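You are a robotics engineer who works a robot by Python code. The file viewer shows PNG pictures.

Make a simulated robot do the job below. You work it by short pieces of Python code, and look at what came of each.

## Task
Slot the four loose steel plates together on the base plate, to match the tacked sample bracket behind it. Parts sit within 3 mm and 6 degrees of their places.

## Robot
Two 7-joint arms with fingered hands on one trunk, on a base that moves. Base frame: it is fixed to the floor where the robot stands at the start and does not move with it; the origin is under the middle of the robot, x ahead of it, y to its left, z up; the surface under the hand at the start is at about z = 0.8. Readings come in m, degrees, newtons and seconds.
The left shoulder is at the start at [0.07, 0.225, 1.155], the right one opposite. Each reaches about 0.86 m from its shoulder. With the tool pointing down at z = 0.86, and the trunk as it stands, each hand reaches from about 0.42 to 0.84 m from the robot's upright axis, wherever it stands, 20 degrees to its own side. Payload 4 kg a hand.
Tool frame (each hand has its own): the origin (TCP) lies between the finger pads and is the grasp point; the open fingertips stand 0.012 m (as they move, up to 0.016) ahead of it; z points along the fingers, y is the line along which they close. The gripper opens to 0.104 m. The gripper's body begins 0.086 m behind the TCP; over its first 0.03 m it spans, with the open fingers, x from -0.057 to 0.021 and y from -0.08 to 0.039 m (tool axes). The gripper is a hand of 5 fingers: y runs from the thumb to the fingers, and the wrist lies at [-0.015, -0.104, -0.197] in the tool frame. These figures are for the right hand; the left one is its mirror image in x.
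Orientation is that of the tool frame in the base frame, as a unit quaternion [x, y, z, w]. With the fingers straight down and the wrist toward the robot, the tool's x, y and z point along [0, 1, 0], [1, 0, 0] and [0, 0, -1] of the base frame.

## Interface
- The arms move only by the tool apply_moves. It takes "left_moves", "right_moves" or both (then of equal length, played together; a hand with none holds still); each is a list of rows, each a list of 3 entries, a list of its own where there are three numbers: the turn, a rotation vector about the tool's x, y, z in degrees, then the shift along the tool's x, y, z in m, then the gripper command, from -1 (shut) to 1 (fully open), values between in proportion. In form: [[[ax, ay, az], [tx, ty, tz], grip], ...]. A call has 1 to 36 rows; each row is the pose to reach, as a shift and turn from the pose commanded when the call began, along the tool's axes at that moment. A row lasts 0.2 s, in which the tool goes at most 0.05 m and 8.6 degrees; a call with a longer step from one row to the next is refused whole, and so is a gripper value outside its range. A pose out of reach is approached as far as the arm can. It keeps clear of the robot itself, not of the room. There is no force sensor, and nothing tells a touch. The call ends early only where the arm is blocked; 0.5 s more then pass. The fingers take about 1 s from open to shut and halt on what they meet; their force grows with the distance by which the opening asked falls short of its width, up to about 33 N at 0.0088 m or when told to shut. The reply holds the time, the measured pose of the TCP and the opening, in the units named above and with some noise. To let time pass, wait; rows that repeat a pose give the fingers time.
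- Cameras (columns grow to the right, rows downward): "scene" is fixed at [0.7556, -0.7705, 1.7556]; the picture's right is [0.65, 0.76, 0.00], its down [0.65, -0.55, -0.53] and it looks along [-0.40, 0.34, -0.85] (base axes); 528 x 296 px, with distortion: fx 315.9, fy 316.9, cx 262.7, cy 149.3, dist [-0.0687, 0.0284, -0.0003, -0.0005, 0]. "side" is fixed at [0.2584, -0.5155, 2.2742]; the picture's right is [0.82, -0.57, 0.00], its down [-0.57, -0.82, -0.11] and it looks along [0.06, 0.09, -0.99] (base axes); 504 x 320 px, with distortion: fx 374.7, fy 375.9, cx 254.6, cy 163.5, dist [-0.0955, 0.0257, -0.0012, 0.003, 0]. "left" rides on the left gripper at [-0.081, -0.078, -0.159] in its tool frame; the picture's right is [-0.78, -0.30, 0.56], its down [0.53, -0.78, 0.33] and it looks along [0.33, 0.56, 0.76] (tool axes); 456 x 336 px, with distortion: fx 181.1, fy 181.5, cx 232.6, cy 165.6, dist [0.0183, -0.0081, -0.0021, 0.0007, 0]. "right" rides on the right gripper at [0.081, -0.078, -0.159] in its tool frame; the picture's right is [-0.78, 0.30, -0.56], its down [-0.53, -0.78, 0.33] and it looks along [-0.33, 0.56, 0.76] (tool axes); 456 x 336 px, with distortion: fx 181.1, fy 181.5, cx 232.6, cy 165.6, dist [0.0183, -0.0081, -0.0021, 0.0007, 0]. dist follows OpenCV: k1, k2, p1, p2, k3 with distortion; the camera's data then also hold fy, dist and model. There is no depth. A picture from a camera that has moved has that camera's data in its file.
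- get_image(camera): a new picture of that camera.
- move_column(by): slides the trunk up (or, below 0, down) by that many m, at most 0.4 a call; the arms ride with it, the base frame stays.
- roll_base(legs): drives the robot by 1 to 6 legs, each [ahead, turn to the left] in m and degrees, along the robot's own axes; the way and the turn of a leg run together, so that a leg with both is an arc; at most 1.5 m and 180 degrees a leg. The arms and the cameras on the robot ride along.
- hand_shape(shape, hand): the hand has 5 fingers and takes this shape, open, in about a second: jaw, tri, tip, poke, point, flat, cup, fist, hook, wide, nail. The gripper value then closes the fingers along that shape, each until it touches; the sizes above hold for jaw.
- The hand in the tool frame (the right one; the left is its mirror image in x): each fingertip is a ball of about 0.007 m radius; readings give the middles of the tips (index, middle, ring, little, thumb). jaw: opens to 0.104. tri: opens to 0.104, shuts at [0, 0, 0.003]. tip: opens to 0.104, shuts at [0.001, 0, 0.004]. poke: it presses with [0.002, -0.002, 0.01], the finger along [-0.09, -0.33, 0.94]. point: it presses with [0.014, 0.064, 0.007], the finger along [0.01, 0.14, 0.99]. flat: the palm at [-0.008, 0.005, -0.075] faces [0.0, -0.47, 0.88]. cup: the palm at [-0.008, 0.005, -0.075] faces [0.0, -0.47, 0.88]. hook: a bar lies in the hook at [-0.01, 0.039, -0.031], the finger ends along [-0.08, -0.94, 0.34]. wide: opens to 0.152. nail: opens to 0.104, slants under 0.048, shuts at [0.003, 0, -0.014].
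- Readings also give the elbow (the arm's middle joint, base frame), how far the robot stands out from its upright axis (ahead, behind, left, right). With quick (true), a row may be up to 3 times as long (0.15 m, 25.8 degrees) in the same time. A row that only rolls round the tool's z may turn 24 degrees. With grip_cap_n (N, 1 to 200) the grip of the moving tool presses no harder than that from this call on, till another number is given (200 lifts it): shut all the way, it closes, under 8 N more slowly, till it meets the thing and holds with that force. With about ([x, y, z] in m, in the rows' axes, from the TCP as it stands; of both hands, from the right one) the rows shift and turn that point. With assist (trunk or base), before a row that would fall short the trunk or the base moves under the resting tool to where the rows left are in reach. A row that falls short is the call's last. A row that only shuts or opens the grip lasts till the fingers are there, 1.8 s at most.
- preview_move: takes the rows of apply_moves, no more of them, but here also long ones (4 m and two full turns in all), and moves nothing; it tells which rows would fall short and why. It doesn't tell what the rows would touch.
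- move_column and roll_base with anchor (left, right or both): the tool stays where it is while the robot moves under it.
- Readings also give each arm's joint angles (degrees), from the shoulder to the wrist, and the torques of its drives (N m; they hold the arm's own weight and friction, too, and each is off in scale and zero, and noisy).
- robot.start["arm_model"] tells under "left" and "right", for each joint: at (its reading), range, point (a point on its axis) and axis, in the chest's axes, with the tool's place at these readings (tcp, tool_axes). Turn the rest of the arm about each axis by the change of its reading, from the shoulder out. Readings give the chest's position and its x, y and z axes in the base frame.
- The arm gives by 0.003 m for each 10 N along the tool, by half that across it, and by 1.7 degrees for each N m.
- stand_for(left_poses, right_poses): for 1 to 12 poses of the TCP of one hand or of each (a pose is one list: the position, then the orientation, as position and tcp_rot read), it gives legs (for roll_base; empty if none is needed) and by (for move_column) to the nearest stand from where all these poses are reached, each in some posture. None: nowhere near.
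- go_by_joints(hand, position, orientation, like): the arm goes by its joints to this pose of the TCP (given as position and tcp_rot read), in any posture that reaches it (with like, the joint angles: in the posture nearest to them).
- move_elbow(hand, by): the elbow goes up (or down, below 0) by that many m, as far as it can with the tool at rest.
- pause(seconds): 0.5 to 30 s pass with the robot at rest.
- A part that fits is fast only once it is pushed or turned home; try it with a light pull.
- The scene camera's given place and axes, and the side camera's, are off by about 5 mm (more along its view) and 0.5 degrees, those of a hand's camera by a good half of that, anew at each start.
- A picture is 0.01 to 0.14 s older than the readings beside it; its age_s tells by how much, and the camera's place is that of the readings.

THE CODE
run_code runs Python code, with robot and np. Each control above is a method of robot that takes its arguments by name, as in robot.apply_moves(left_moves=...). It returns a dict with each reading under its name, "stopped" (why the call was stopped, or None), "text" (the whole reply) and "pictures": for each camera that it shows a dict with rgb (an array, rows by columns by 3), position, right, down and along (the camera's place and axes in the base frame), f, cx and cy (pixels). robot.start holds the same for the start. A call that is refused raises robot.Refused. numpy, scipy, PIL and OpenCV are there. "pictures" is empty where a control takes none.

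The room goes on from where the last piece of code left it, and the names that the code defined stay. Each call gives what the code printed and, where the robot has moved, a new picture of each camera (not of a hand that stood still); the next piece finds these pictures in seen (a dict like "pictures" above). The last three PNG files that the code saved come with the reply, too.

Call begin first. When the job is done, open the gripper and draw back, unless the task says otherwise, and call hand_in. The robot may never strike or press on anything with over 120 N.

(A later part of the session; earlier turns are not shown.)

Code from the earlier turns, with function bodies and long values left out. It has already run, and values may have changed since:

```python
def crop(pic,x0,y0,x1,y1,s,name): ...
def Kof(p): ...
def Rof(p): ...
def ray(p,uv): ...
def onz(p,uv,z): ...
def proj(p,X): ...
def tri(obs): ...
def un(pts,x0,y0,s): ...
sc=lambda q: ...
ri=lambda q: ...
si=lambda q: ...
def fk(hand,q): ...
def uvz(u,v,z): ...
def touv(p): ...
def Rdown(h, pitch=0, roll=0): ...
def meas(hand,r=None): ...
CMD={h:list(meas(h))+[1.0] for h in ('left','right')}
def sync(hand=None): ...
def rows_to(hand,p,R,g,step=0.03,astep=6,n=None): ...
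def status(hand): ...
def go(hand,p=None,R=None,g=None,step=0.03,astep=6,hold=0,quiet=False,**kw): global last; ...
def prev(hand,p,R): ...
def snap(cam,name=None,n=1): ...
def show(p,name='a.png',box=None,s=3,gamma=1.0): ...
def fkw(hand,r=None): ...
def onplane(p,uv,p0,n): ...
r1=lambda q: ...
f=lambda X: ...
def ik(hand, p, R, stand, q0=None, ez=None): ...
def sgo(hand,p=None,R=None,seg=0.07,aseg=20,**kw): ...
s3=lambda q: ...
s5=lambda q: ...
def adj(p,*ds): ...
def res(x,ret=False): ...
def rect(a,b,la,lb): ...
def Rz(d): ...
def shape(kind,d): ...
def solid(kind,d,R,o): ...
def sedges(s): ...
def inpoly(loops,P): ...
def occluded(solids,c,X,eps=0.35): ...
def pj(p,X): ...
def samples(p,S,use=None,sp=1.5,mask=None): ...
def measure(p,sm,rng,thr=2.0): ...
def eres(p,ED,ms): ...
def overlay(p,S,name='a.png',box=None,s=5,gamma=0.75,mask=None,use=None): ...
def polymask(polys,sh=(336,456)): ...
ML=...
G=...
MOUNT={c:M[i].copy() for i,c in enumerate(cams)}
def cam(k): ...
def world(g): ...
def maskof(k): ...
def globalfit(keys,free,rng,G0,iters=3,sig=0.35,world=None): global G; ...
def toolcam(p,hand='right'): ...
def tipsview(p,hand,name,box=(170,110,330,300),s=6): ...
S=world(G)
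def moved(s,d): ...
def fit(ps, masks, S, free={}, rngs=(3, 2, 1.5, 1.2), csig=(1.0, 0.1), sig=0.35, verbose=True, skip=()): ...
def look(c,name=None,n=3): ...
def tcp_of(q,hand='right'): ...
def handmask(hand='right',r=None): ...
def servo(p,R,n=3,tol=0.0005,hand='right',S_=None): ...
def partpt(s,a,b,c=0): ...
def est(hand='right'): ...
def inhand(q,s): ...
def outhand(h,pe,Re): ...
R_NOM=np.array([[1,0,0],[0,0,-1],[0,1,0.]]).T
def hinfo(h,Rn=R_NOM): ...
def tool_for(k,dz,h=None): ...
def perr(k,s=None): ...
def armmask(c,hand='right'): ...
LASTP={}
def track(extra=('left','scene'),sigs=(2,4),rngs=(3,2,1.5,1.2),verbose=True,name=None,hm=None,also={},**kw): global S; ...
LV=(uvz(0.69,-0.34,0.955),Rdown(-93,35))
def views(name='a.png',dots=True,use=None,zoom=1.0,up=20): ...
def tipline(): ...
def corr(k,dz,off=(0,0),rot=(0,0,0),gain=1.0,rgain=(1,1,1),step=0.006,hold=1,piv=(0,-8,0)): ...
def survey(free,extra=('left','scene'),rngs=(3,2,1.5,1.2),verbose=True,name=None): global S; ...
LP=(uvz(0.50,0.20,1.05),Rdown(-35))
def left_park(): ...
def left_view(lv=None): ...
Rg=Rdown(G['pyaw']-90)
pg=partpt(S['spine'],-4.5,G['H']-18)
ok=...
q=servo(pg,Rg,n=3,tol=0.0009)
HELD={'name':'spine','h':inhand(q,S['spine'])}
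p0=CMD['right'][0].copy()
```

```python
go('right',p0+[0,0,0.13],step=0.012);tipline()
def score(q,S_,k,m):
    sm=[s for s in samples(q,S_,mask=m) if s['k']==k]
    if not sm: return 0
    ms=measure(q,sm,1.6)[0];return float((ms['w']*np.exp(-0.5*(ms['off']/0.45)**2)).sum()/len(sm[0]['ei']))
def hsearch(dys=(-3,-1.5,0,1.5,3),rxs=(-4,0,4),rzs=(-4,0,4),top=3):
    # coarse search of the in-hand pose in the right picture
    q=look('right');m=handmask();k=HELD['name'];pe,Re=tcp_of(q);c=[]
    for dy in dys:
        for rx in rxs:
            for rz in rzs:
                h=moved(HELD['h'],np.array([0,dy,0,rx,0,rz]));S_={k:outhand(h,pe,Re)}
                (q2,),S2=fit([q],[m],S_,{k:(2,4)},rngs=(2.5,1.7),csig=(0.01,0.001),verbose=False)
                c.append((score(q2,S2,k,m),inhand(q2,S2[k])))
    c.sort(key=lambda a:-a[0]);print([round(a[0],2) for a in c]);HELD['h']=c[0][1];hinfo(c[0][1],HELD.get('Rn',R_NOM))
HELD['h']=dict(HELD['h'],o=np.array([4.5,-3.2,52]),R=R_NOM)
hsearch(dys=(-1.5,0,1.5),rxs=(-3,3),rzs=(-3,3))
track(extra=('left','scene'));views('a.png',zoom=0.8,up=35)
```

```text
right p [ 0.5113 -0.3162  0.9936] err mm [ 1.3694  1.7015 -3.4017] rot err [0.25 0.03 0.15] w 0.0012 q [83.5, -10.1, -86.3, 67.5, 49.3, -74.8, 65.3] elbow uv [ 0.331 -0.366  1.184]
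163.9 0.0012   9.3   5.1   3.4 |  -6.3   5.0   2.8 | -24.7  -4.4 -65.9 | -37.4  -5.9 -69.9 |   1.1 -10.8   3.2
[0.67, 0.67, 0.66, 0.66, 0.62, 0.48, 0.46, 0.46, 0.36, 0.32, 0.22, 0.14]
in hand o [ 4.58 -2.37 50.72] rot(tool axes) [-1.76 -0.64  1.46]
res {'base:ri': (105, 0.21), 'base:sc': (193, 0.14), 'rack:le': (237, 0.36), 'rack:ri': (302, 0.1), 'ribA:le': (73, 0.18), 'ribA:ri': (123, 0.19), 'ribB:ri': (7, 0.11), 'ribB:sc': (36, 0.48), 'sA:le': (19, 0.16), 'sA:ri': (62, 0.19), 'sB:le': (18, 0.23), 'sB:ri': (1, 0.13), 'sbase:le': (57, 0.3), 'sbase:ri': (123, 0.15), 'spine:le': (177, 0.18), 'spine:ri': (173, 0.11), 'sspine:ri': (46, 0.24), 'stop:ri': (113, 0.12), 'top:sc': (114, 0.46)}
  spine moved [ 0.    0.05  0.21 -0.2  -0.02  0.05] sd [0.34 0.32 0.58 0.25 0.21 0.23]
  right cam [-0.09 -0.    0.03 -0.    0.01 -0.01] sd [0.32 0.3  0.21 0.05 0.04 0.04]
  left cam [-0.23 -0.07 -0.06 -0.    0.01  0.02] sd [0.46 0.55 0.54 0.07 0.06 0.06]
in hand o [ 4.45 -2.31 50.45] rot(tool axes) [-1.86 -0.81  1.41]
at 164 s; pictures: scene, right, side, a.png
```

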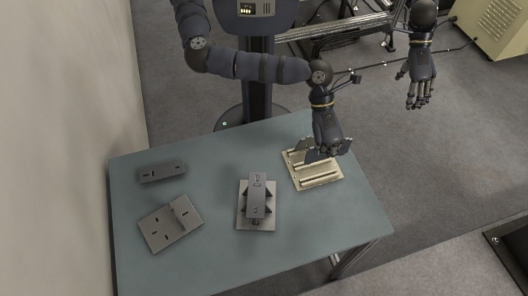

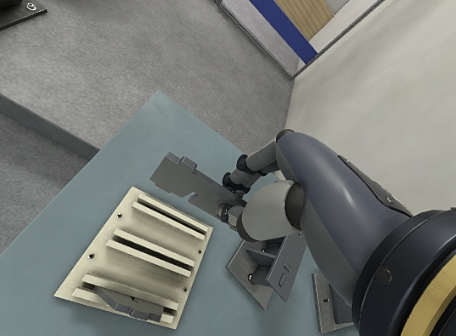

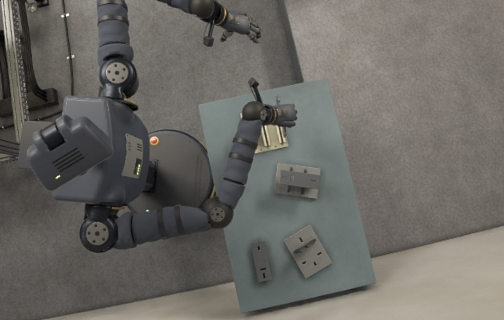

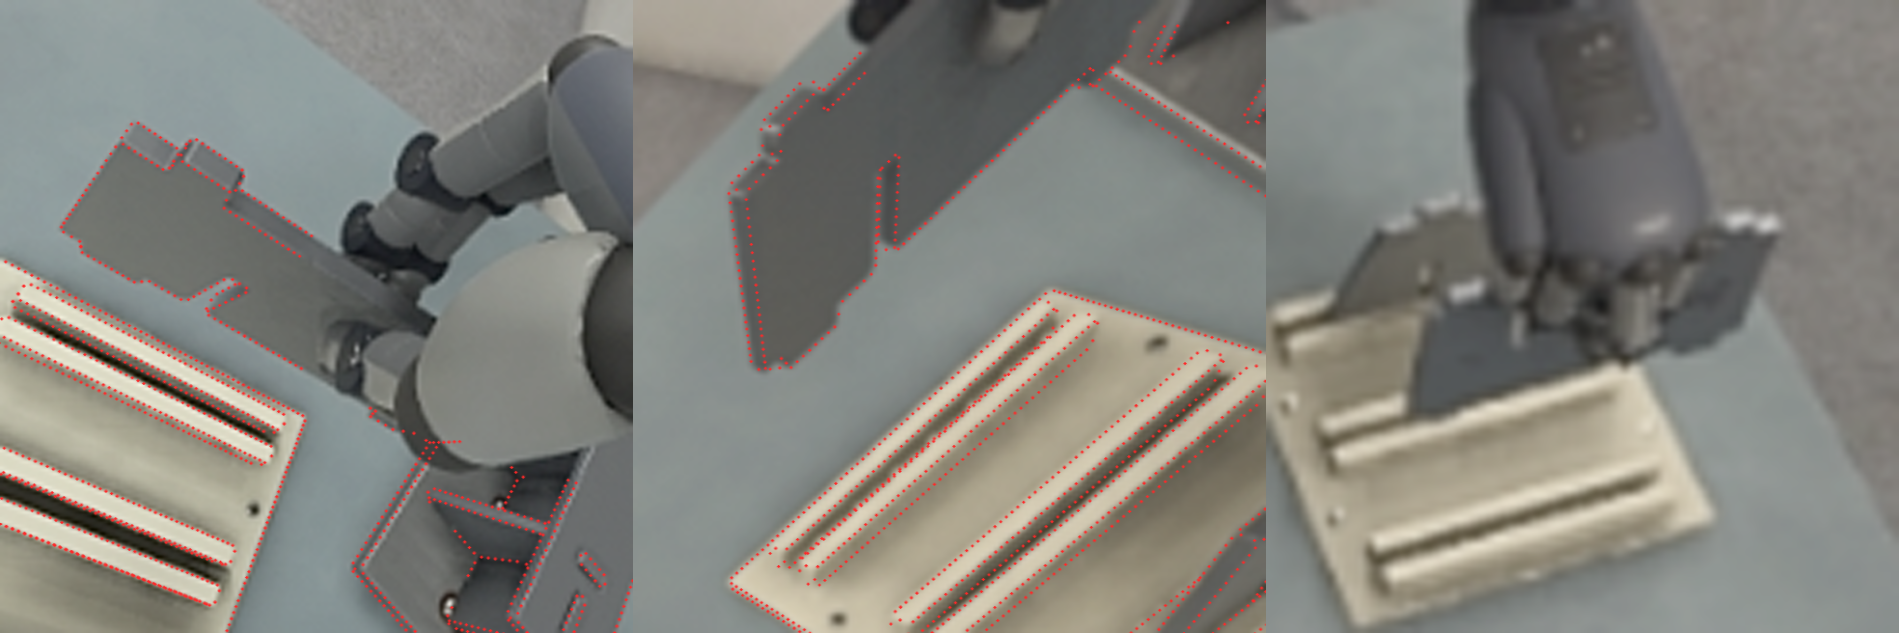

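```python
p,R=tool_for('spine',125)
ok=sgo('right',[0.42,-0.55,0.995],Rdown(-12),step=0.02,astep=4,seg=0.12)
if ok: ok=sgo('right',p,R,step=0.02,astep=4,seg=0.1)
tipline()
if ok: ok=left_view()
hsearch(dys=(0,),rxs=(-3,0,3),rzs=(-4,0,4))
track();perr('spine');views(zoom=0.7,up=0);tipline()
```

```text
right p [ 0.4179 -0.5498  0.9958] err mm [-2.1  0.2  0.8] rot err [-0.23  0.11 -0.34] w 0.002 q [81.8, 26.1, -82.5, 83.5, 61.9, -61.6, 34.8] elbow uv [ 0.261 -0.558  1.178]
right p [ 0.325  -0.779   0.9874] err mm [0.5855 2.0985 1.3352] rot err [-0.   -0.12 -0.27] w 0.0017 q [79.4, 37.1, -72.8, 52.9, 91.1, -60.8, -24.0] elbow uv [ 0.216 -0.607  1.174]
173.8 0.0017   8.3   6.0   3.4 |  -9.4   3.5   2.6 | -24.7  -4.4 -65.9 | -37.4  -5.9 -69.9 |  -1.1  -9.9   1.8
left p [ 0.5293 -0.2855  1.0617] err mm [0.5015 2.3752 1.7   ] rot err [-0.09  0.05  0.32] w 0.1036 q [79.6, 65.9, -75.7, 118.8, 54.1, -55.7, 45.6] elbow uv [0.341 0.318 1.191]
left p [ 0.4925 -0.5909  1.0027] err mm [-1.6168 -1.3675 -2.3   ] rot err [-0.05  0.31 -0.22] w 0.1036 q [69.3, 19.3, -70.3, 60.6, 107.1, -25.0, -42.4] elbow uv [0.429 0.082 1.109]
left p [ 0.4933 -0.5917  0.9537] err mm [-0.8168 -2.1675 -1.3   ] rot err [ 0.09  0.3  -0.22] w 0.1036 q [63.1, 16.3, -65.1, 55.8, 109.0, -25.6, -52.6] elbow uv [0.417 0.072 1.075]
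[0.5, 0.49, 0.48, 0.39, 0.24, 0.21, 0.2, 0.18, 0.14]
in hand o [ 2.8  -4.52 53.01] rot(tool axes) [ 2.07 -1.47  0.26]
res {'base:le': (260, 0.16), 'base:ri': (287, 0.08), 'base:sc': (186, 0.18), 'ribB:le': (141, 0.35), 'ribB:ri': (71, 0.21), 'ribB:sc': (33, 0.49), 'sA:le': (53, 0.31), 'sA:ri': (115, 0.24), 'sB:le': (48, 0.24), 'sB:ri': (69, 0.09), 'sbase:le': (24, 0.06), 'sbase:ri': (205, 0.26), 'spine:le': (123, 0.21), 'spine:ri': (176, 0.16), 'spine:sc': (67, 0.26), 'sspine:le': (85, 0.47), 'sspine:ri': (79, 0.39), 'stop:le': (368, 0.31), 'stop:ri': (274, 0.22), 'top:le': (3, 0.59), 'top:ri': (143, 0.16), 'top:sc': (77, 0.23)}
  spine moved [ 0.31 -0.94 -0.07 -3.08  0.63 -1.05] sd [0.23 0.23 0.44 0.28 0.2  0.15]
  right cam [ 0.08 -0.08  0.04 -0.01 -0.01 -0.01] sd [0.33 0.39 0.25 0.05 0.06 0.04]
  left cam [ 0.32 -0.27  0.31 -0.04 -0.01  0.03] sd [0.24 0.25 0.2  0.05 0.05 0.05]
in hand o [-0.66 -4.51 53.16] rot(tool axes) [ 2.47 -4.53  1.48]
spine off target (base axes) o [ -3.06   2.21 123.02] rot [ 4.34  4.01 -0.18]
   pt(52,-8) [ -3.75   2.78 119.43]
   pt(-53.6,-8) [ -3.49   2.84 126.82]
   pt(25,0) [ -3.13   2.19 121.27]
182.7 0.0017   8.2   5.0   2.8 | -10.0   3.3   2.4 | -24.7  -4.4 -65.9 | -37.4  -5.9 -69.9 |  -0.6 -11.6   2.4
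at 183 s; pictures: scene, right, left, side, a.png
```

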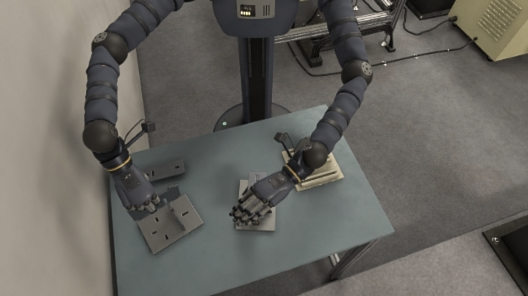

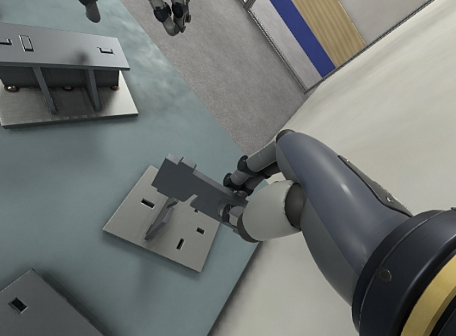

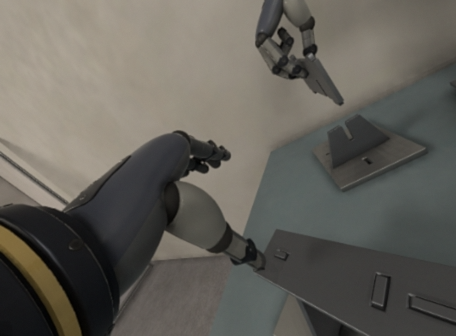

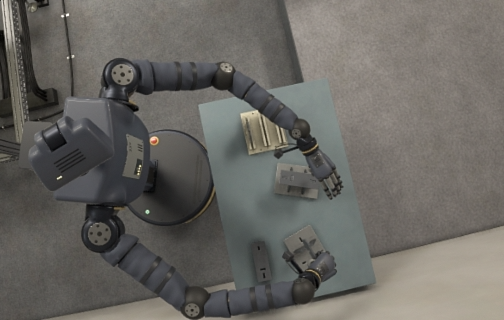

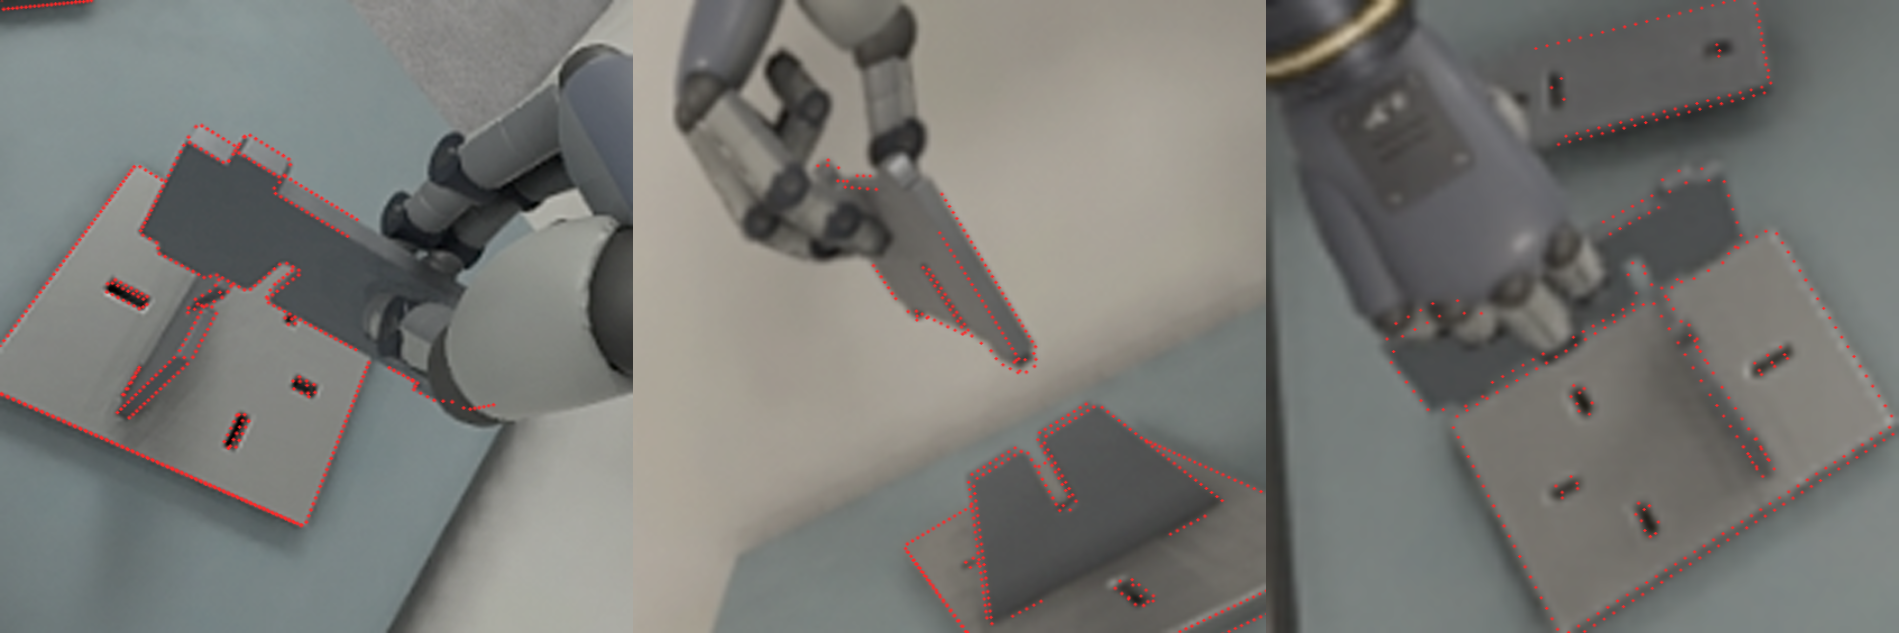

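```python
def sc_all(): return [round(score(q,S,HELD['name'],m),2) for q,m in zip(HELD['q'],HELD['m'])]
corr('spine',90,piv=(25,0,0),step=0.012);track(verbose=False);perr('spine');print(sc_all())
corr('spine',75,piv=(25,0,0),step=0.008);track(verbose=False);perr('spine');print(sc_all());tipline();status('right')
views(zoom=0.8,up=15)
```

```text
in hand o [-1.13 -5.02 52.84] rot(tool axes) [ 2.78 -5.    1.49]
spine off target (base axes) o [-0.09  0.8  91.29] rot [0.35 0.35 0.08]
   pt(52,-8) [-0.14  0.92 90.98]
   pt(-53.6,-8) [-0.14  0.77 91.61]
   pt(25,0) [-0.09  0.83 91.14]
[0.7, 0.41, 0.56]
in hand o [-1.33 -4.92 52.99] rot(tool axes) [ 2.74 -5.23  1.49]
spine off target (base axes) o [-1.39  0.27 74.01] rot [0.01 0.08 0.  ]
   pt(52,-8) [-1.4   0.28 73.94]
   pt(-53.6,-8) [-1.4   0.27 74.08]
   pt(25,0) [-1.39  0.27 73.98]
[0.71, 0.33, 0.59]
184.7 0.0017   8.2   5.0   2.8 | -10.0   3.3   2.4 | -24.7  -4.4 -65.9 | -37.4  -5.9 -69.9 |  -0.6 -11.6   2.4
right p [ 0.3231 -0.7799  0.9381] err mm [0.0109 1.8902 1.3076] rot err [ 0.15  0.26 -0.06] w 0.0017 q [72.7, 37.3, -68.7, 49.5, 96.8, -56.0, -31.5] elbow uv [ 0.206 -0.605  1.138]
at 185 s; pictures: scene, right, side, a.png
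```

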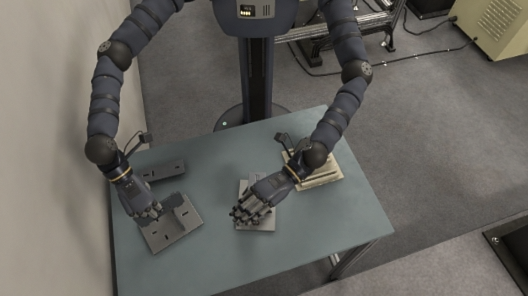

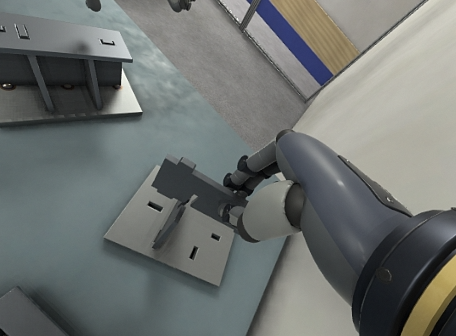

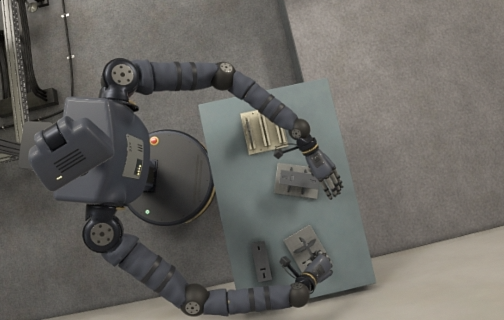

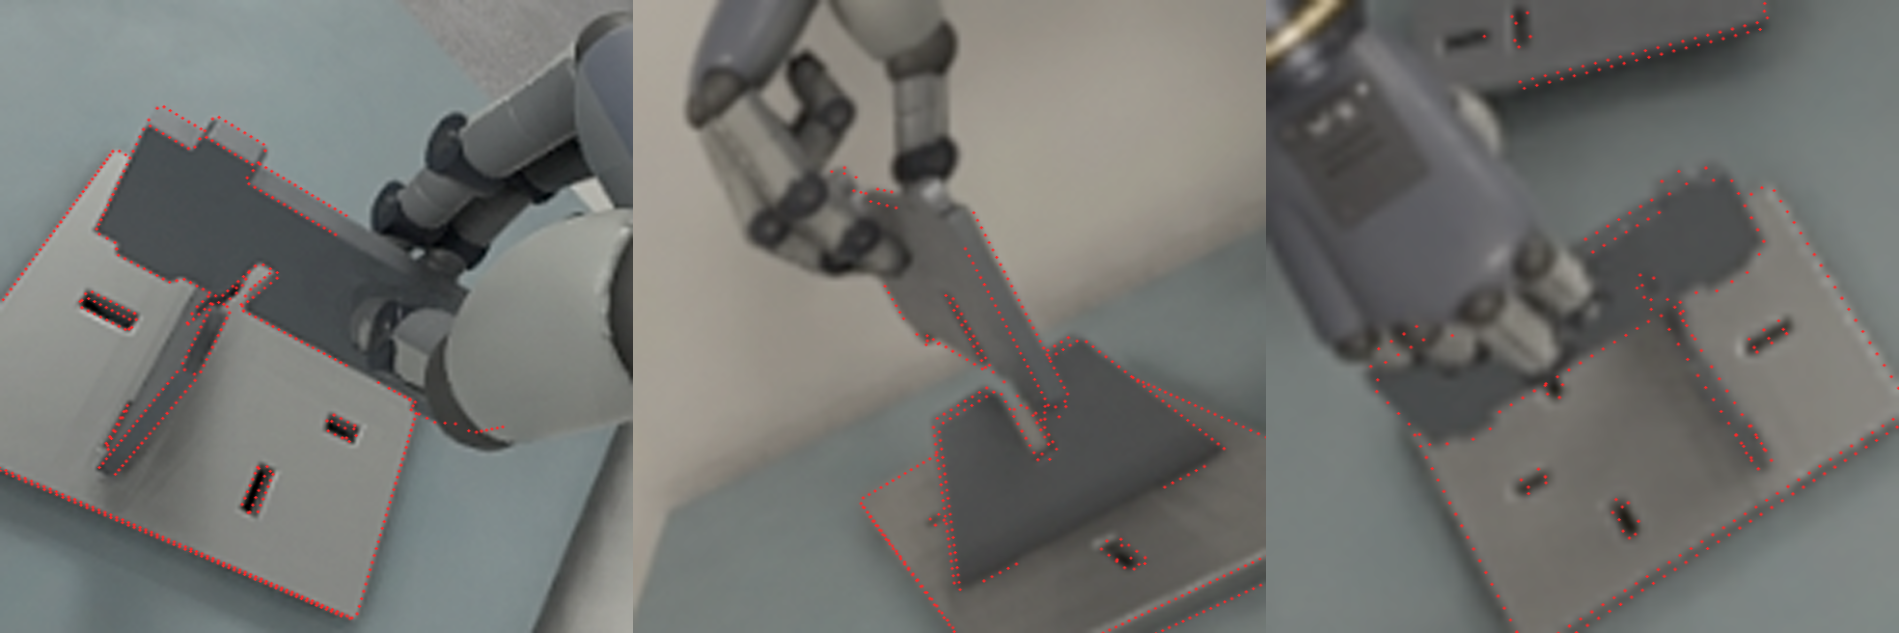

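```python
for dz in (60,40):
    corr('spine',dz,off=(-0.2,-0.2),piv=(25,0,0),step=0.007,gain=0.8,rgain=(0.7,0.7,0.7));track(verbose=False);o,rv=perr('spine');print(sc_all())
    if abs(o[2]-dz)>3: break
views(zoom=0.8,up=20);status('right')
```

```text
in hand o [-1.21 -4.93 53.16] rot(tool axes) [ 2.81 -5.07  1.4 ]
spine off target (base axes) o [-0.55 -0.71 60.8 ] rot [ 0.12 -0.05  0.07]
   pt(52,-8) [-0.54 -0.62 60.85]
   pt(-53.6,-8) [-0.54 -0.76 60.75]
   pt(25,0) [-0.55 -0.68 60.83]
[0.7, 0.35, 0.61]
in hand o [-0.92 -5.   53.28] rot(tool axes) [ 2.93 -4.81  1.21]
spine off target (base axes) o [-0.48 -1.11 39.35] rot [-0.07 -0.06  0.27]
   pt(52,-8) [-0.47 -0.87 39.41]
   pt(-53.6,-8) [-0.47 -1.36 39.29]
   pt(25,0) [-0.48 -0.99 39.38]
[0.73, 0.37, 0.54]
right p [ 0.3232 -0.78    0.9032] err mm [0.1127 0.5728 1.2163] rot err [-0.19  0.03 -0.11] w 0.0017 q [69.4, 35.9, -67.7, 47.2, 96.8, -53.1, -34.5] elbow uv [ 0.209 -0.6    1.123]
at 187 s; pictures: scene, right, side, a.png
```

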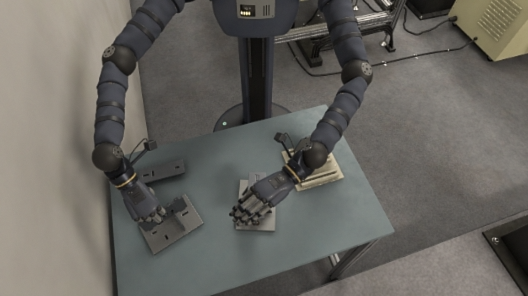

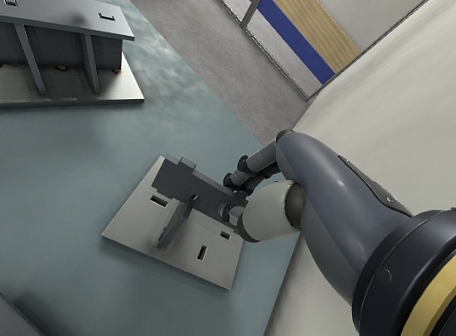

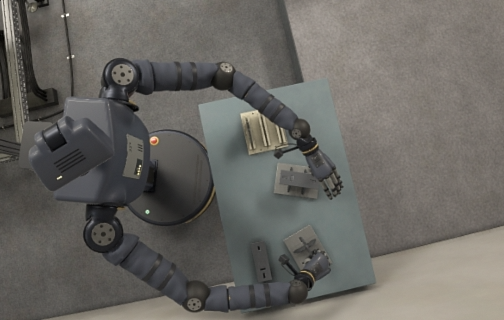

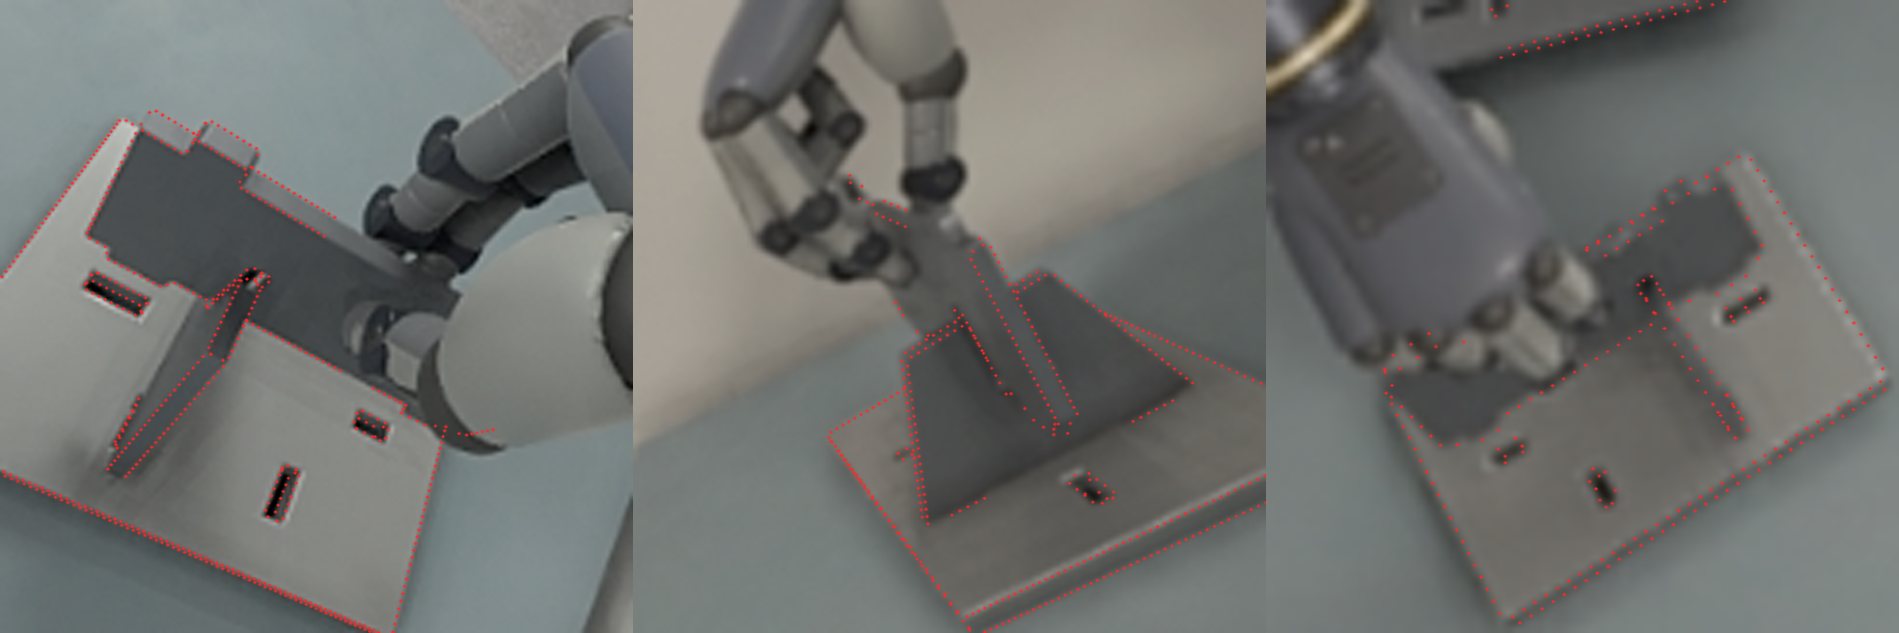

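```python
for dz in (28,12):
    corr('spine',dz,off=(-0.1,-0.1),piv=(25,0,0),step=0.005,gain=0.8,rgain=(0.7,0.7,0.7));track(verbose=False);o,rv=perr('spine');print(sc_all())
    if abs(o[2]-dz)>2.5: break
views(zoom=0.8,up=25);status('right');tipline()
```

```text
in hand o [-1.76 -4.63 53.33] rot(tool axes) [ 2.56 -5.71  1.89]
spine off target (base axes) o [ 0.4  -0.35 27.2 ] rot [-0.41  0.83 -0.47]
   pt(52,-8) [ 0.28 -0.83 26.45]
   pt(-53.6,-8) [ 0.29  0.03 27.98]
   pt(25,0) [ 0.4  -0.56 26.84]
[0.71, 0.45, 0.54]
in hand o [-1.78 -4.65 53.78] rot(tool axes) [ 2.86 -5.77  1.93]
spine off target (base axes) o [ 0.08 -0.15 12.4 ] rot [ 0.05  0.22 -0.55]
   pt(52,-8) [ 0.04 -0.64 12.2 ]
   pt(-53.6,-8) [ 0.05  0.37 12.6 ]
   pt(25,0) [ 0.08 -0.39 12.3 ]
[0.69, 0.39, 0.46]
right p [ 0.3228 -0.779   0.8768] err mm [0.4539 2.1005 1.3295] rot err [-0.19 -0.18 -0.31] w 0.0017 q [67.1, 33.9, -66.3, 43.4, 97.8, -52.1, -38.1] elbow uv [ 0.208 -0.591  1.111]
188.9 0.0017   8.2   5.0   2.8 | -10.0   3.3   2.4 | -24.7  -4.4 -65.9 | -37.4  -5.9 -69.9 |  -0.6 -11.6   2.4
at 189 s; pictures: scene, right, side, a.png
```

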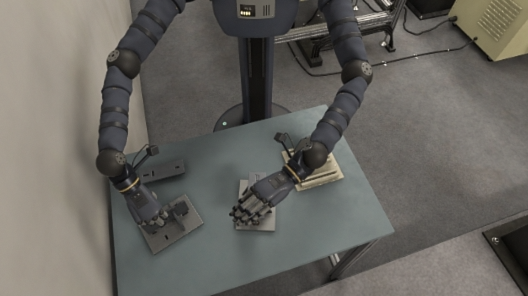

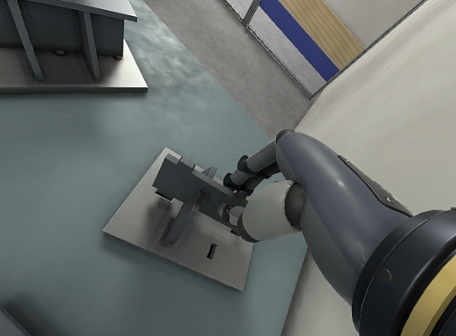

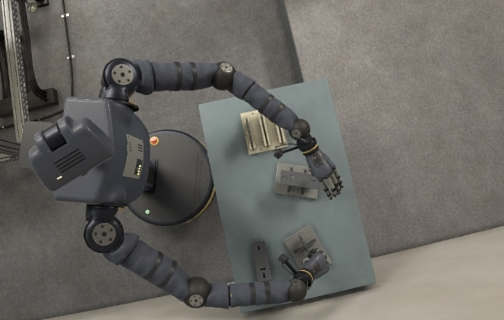

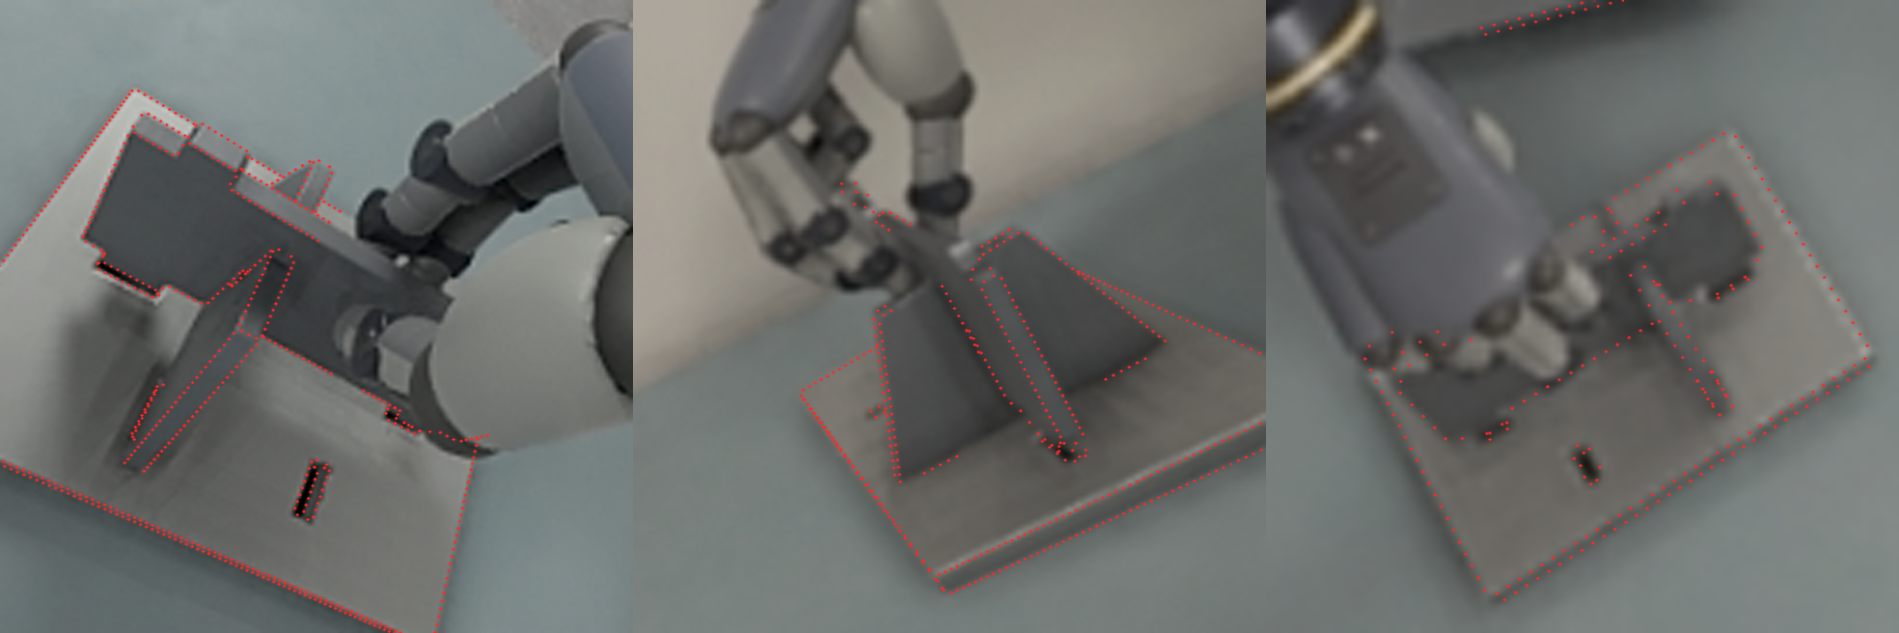

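```python
for dz in (4,-1.5):
    corr('spine',dz,piv=(0,-8,0),step=0.004,gain=0.6,rgain=(0,0.5,0.7));track(verbose=False);o,rv=perr('spine');print(sc_all())
    if abs(o[2]-dz)>2.5: break
views(zoom=0.8,up=30);status('right');tipline()
```

```text
in hand o [-1.64 -4.62 53.83] rot(tool axes) [ 2.69 -5.61  1.68]
spine off target (base axes) o [-0.12 -0.84  3.58] rot [-0.05 -0.04  0.25]
   pt(52,-8) [-0.11 -0.62  3.62]
   pt(-53.6,-8) [-0.11 -1.08  3.54]
   pt(25,0) [-0.12 -0.73  3.6 ]
[0.73, 0.36, 0.45]
in hand o [-1.73 -4.86 54.04] rot(tool axes) [ 2.85 -5.71  2.1 ]
spine off target (base axes) o [-0.23  0.08 -1.31] rot [ 0.12  0.02 -0.18]
   pt(52,-8) [-0.24 -0.07 -1.33]
   pt(-53.6,-8) [-0.24  0.26 -1.29]
   pt(25,0) [-0.23 -0.   -1.32]
[0.74, 0.45, 0.42]
right p [ 0.3226 -0.7794  0.8628] err mm [0.8282 1.6965 0.8187] rot err [-0.04 -0.13 -0.03] w 0.0017 q [66.0, 32.6, -65.4, 40.7, 98.5, -51.8, -41.1] elbow uv [ 0.218 -0.583  1.101]
190.5 0.0017   8.2   5.0   2.8 | -10.0   3.3   2.4 | -24.7  -4.4 -65.9 | -37.4  -5.9 -69.9 |  -0.6 -11.6   2.4
at 191 s; pictures: scene, right, side, a.png
```

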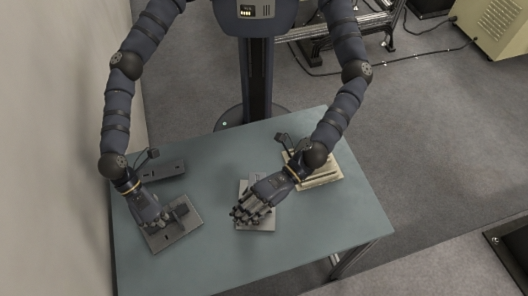

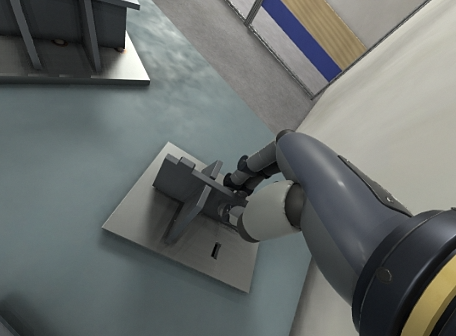

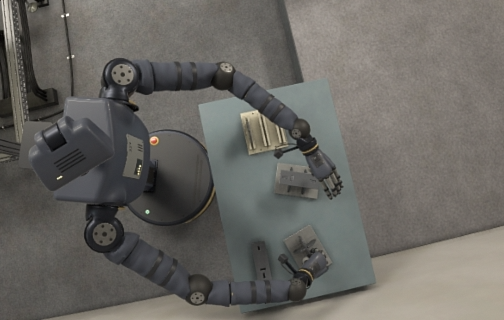

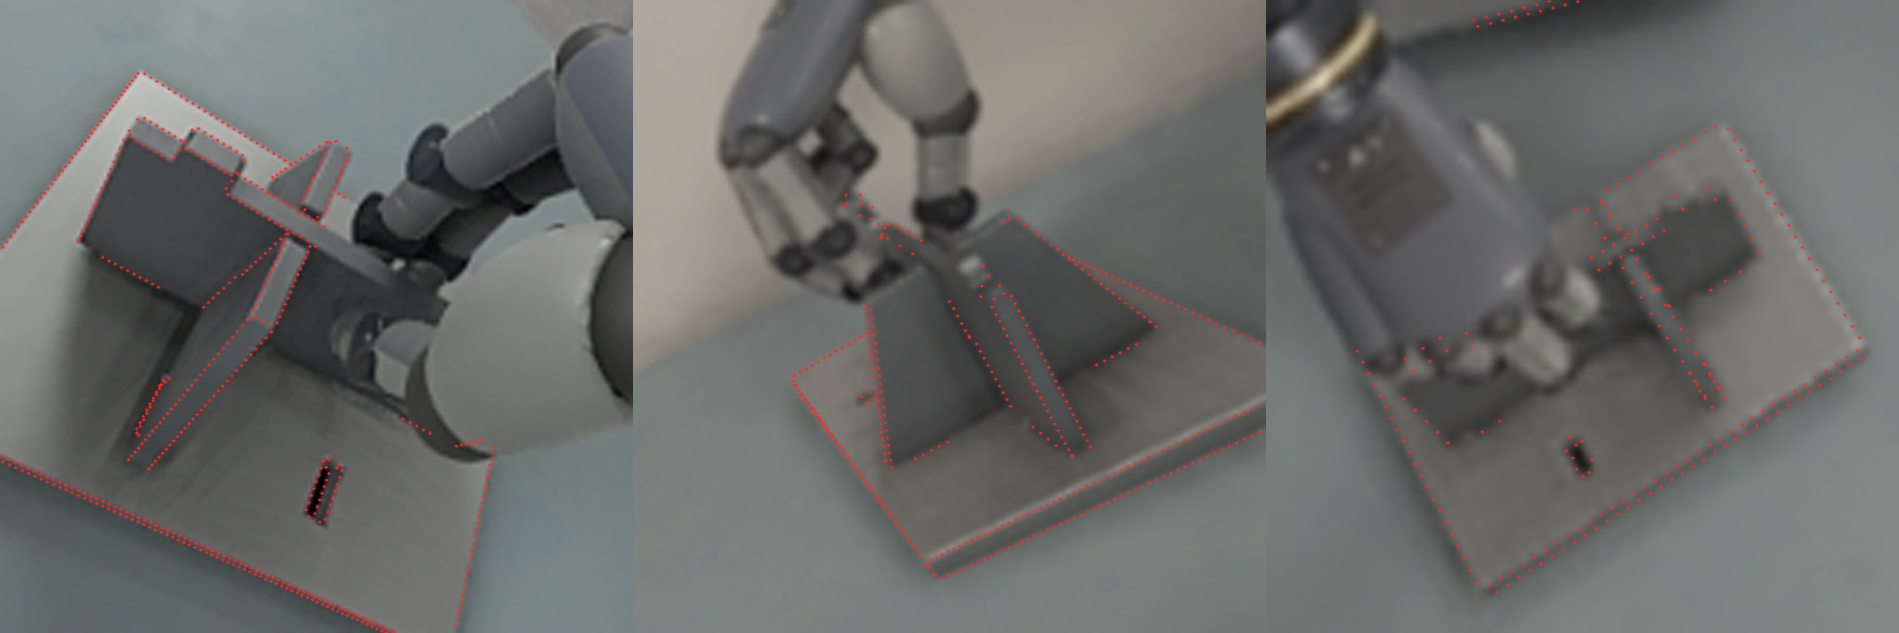

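```python
go('right',CMD['right'][0]-[0,0,0.002],hold=1,quiet=True);track(verbose=False);perr('spine');status('right')
go('right',CMD['right'][0]+[0,0,0.0015],quiet=True)
go('right',g=-0.4,hold=2,quiet=True);tipline()
go('right',CMD['right'][0]+[0,0,0.07],step=0.01)
S['spine']['piv']=np.zeros(3)
survey({'ribB':(1,2),'spine':(1,2)},name='r20');perr('ribB');perr('spine');views(up=30,zoom=0.9)
```

```text
in hand o [-1.74 -5.01 53.7 ] rot(tool axes) [ 2.99 -5.71  2.16]
spine off target (base axes) o [-0.27  0.16 -1.34] rot [ 0.16  0.02 -0.22]
   pt(52,-8) [-0.27 -0.02 -1.36]
   pt(-53.6,-8) [-0.27  0.39 -1.32]
   pt(25,0) [-0.27  0.07 -1.35]
right p [ 0.3225 -0.7793  0.8625] err mm [0.7282 1.7965 2.5187] rot err [-0.12 -0.21 -0.04] w 0.0017 q [65.9, 32.6, -65.3, 40.5, 98.5, -51.8, -41.3] elbow uv [ 0.215 -0.583  1.106]
193.5 0.0333   8.0  22.4   3.5 |  -9.1  23.1   4.5 | -24.8  -6.7 -56.4 | -37.7  -7.5 -62.2 |  -1.5 -23.9   1.7
right p [ 0.3217 -0.7795  0.9338] err mm [-0.0718  1.5965  2.3187] rot err [-0.21 -0.13  0.13] w 0.0333 q [71.9, 37.3, -67.8, 49.4, 97.1, -56.1, -32.5] elbow uv [ 0.206 -0.609  1.138]
res {'base:le': (249, 0.18), 'base:ri': (361, 0.13), 'base:sc': (155, 0.2), 'rack:sc': (60, 0.22), 'ribB:le': (114, 0.28), 'ribB:ri': (88, 0.14), 'ribB:sc': (33, 0.42), 'sA:le': (51, 0.29), 'sA:ri': (104, 0.14), 'sA:sc': (7, 0.22), 'sB:le': (49, 0.24), 'sB:ri': (81, 0.11), 'sB:sc': (6, 0.54), 'sbase:le': (23, 0.09), 'sbase:ri': (210, 0.29), 'sbase:sc': (81, 0.17), 'spine:le': (121, 0.16), 'spine:ri': (108, 0.15), 'spine:sc': (40, 0.21), 'sspine:le': (88, 0.61), 'sspine:ri': (113, 0.44), 'sspine:sc': (4, 0.57), 'stop:le': (367, 0.35), 'stop:ri': (289, 0.13), 'stop:sc': (22, 0.42), 'top:le': (5, 0.36), 'top:ri': (103, 0.21), 'top:sc': (86, 0.26)}
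  ribB moved [-0.46  0.23 -0.01  0.16 -0.07 -1.06] sd [0.4  0.58 0.64 0.52 0.53 0.46]
  spine moved [-0.05 -0.1  -0.08 -0.3  -0.04  0.1 ] sd [0.45 0.41 0.48 0.43 0.41 0.18]
  right cam [-0.06  0.04 -0.02  0.01  0.01  0.  ] sd [0.32 0.35 0.2  0.05 0.06 0.04]
  left cam [ 0.35 -0.28  0.41 -0.08 -0.03  0.01] sd [0.25 0.25 0.21 0.06 0.05 0.05]
ribB off target (base axes) o [-0.18  0.12 -0.62] rot [ 0.06 -0.12  0.  ]
   pt(34,-8) [-0.17  0.13 -0.66]
   pt(-34,-8) [-0.17  0.13 -0.59]
   pt(0,70) [-0.33  0.04 -0.62]
spine off target (base axes) o [-0.37  0.21 -1.42] rot [ 0.09  0.32 -0.13]
   pt(52,-8) [-0.42  0.11 -1.71]
   pt(-53.6,-8) [-0.42  0.34 -1.11]
   pt(25,0) [-0.37  0.15 -1.56]
at 196 s; pictures: scene, right, side, a.png
```

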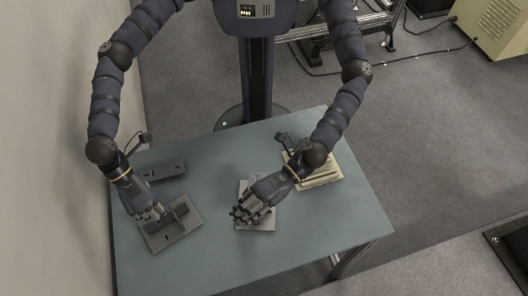

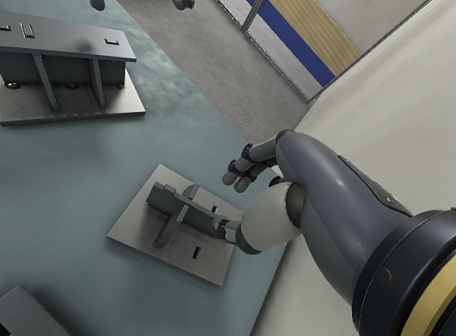

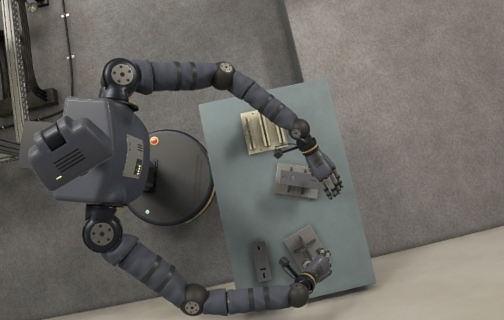

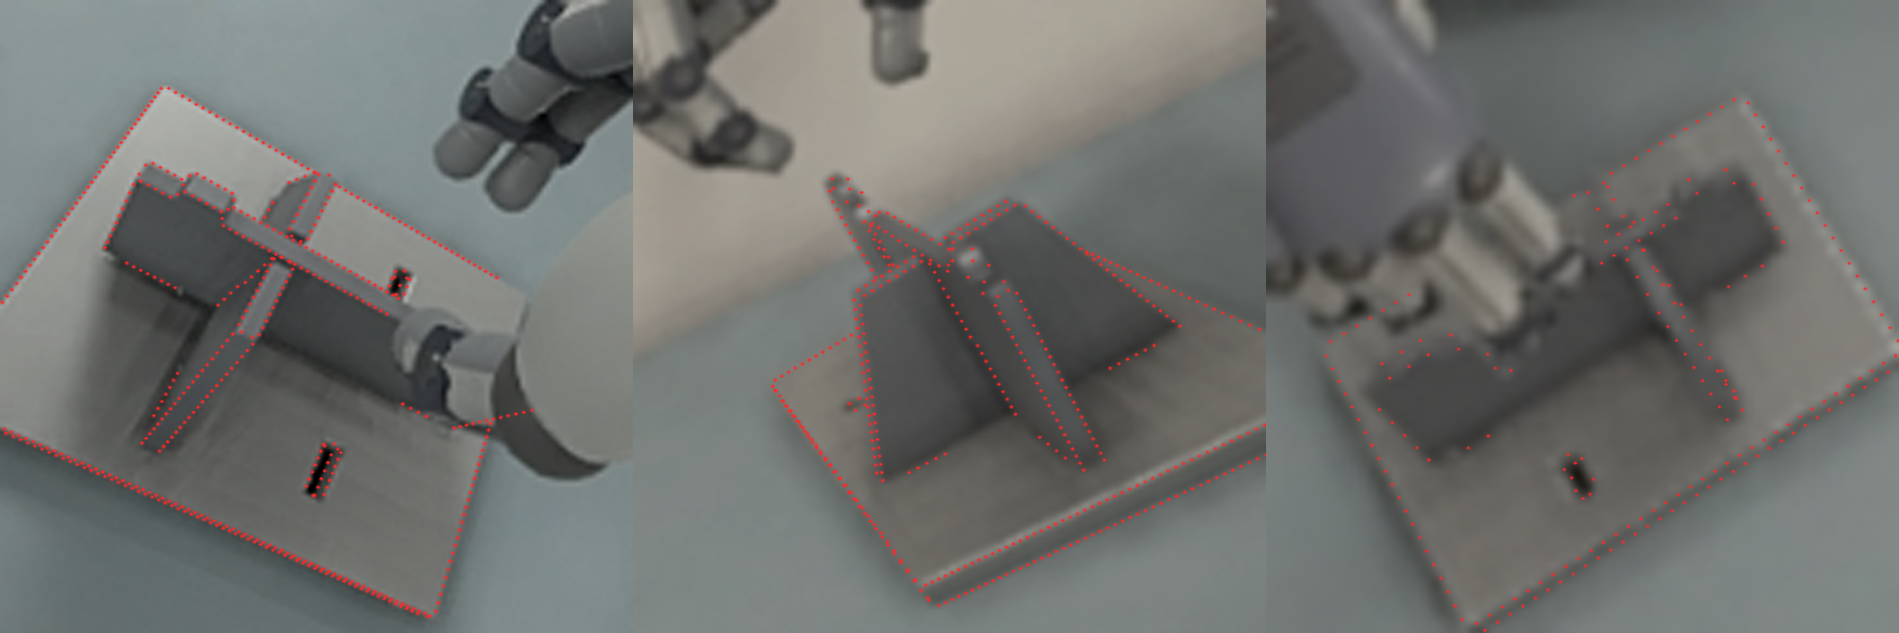

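```python
go('right',CMD['right'][0]+[0,0,0.04],quiet=True)
ok=left_park()
Rg=Rdown(G['ayaw']-90); pg=partpt(S['ribA'],0.5,G['H']-4.5,-1.5)
if ok: ok=sgo('right',[0.38,-0.55,0.98],Rdown(-15),seg=0.12)
if ok: ok=sgo('right',pg+[0,0,0.06],Rg,seg=0.1)
q=servo(pg+[0,0,0.06],Rg,n=2,tol=0.001);tipline();print(pg,S['ribA']['R'][:,2],Rg[:,1])
overlay(q,S,'a.png',(80,110,330,336),5,mask=handmask())
```

```text
left p [ 0.4925 -0.5888  1.0146] err mm [-1.6168  0.7325 -0.4   ] rot err [ 0.2   0.19 -0.19] w 0.1036 q [70.8, 20.1, -71.4, 61.9, 106.6, -25.0, -40.1] elbow uv [0.433 0.089 1.116]
left p [ 0.5269 -0.2864  1.0573] err mm [-1.8985  1.4752 -2.7   ] rot err [-0.23  0.19 -0.07] w 0.1036 q [84.1, 66.5, -81.9, 119.0, 53.9, -53.1, 47.4] elbow uv [0.338 0.32  1.202]
left p [ 0.5347 -0.0178  1.0514] err mm [-3.4889  0.9807  1.4   ] rot err [-0.11  0.2  -0.23] w 0.1036 q [83.0, 105.0, -76.5, 126.4, 78.4, -61.2, 29.3] elbow uv [0.139 0.406 1.222]
right p [ 0.3826 -0.5486  0.9811] err mm [2.6 1.4 1.1] rot err [ 0.07 -0.09  0.05] w 0.0333 q [80.5, 31.6, -82.0, 93.0, 58.5, -64.2, 41.6] elbow uv [ 0.236 -0.583  1.165]
right p [ 0.4022 -0.2629  0.9392] err mm [ 2.0903  3.3582 -1.1024] rot err [-0.35  0.32  0.09] w 0.0333 q [75.2, -3.6, -89.5, 95.8, 38.8, -88.3, 82.5] elbow uv [ 0.317 -0.399  1.125]
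servo err [-1.13 -1.64  1.36] [ 0.18 -0.33  0.04]
servo err [ 0.14  0.68 -0.68] [0.05 0.49 0.02]
214.2 0.0333   8.0  22.4   3.5 |  -9.1  23.1   4.5 | -24.8  -6.7 -56.4 | -37.7  -7.5 -62.2 |  -1.5 -23.9   1.7
[ 0.4001 -0.2663  0.8803] [ 0.9216 -0.388   0.0003] [ 0.9216 -0.388   0.    ]
at 214 s; pictures: scene, right, left, side, a.png
```

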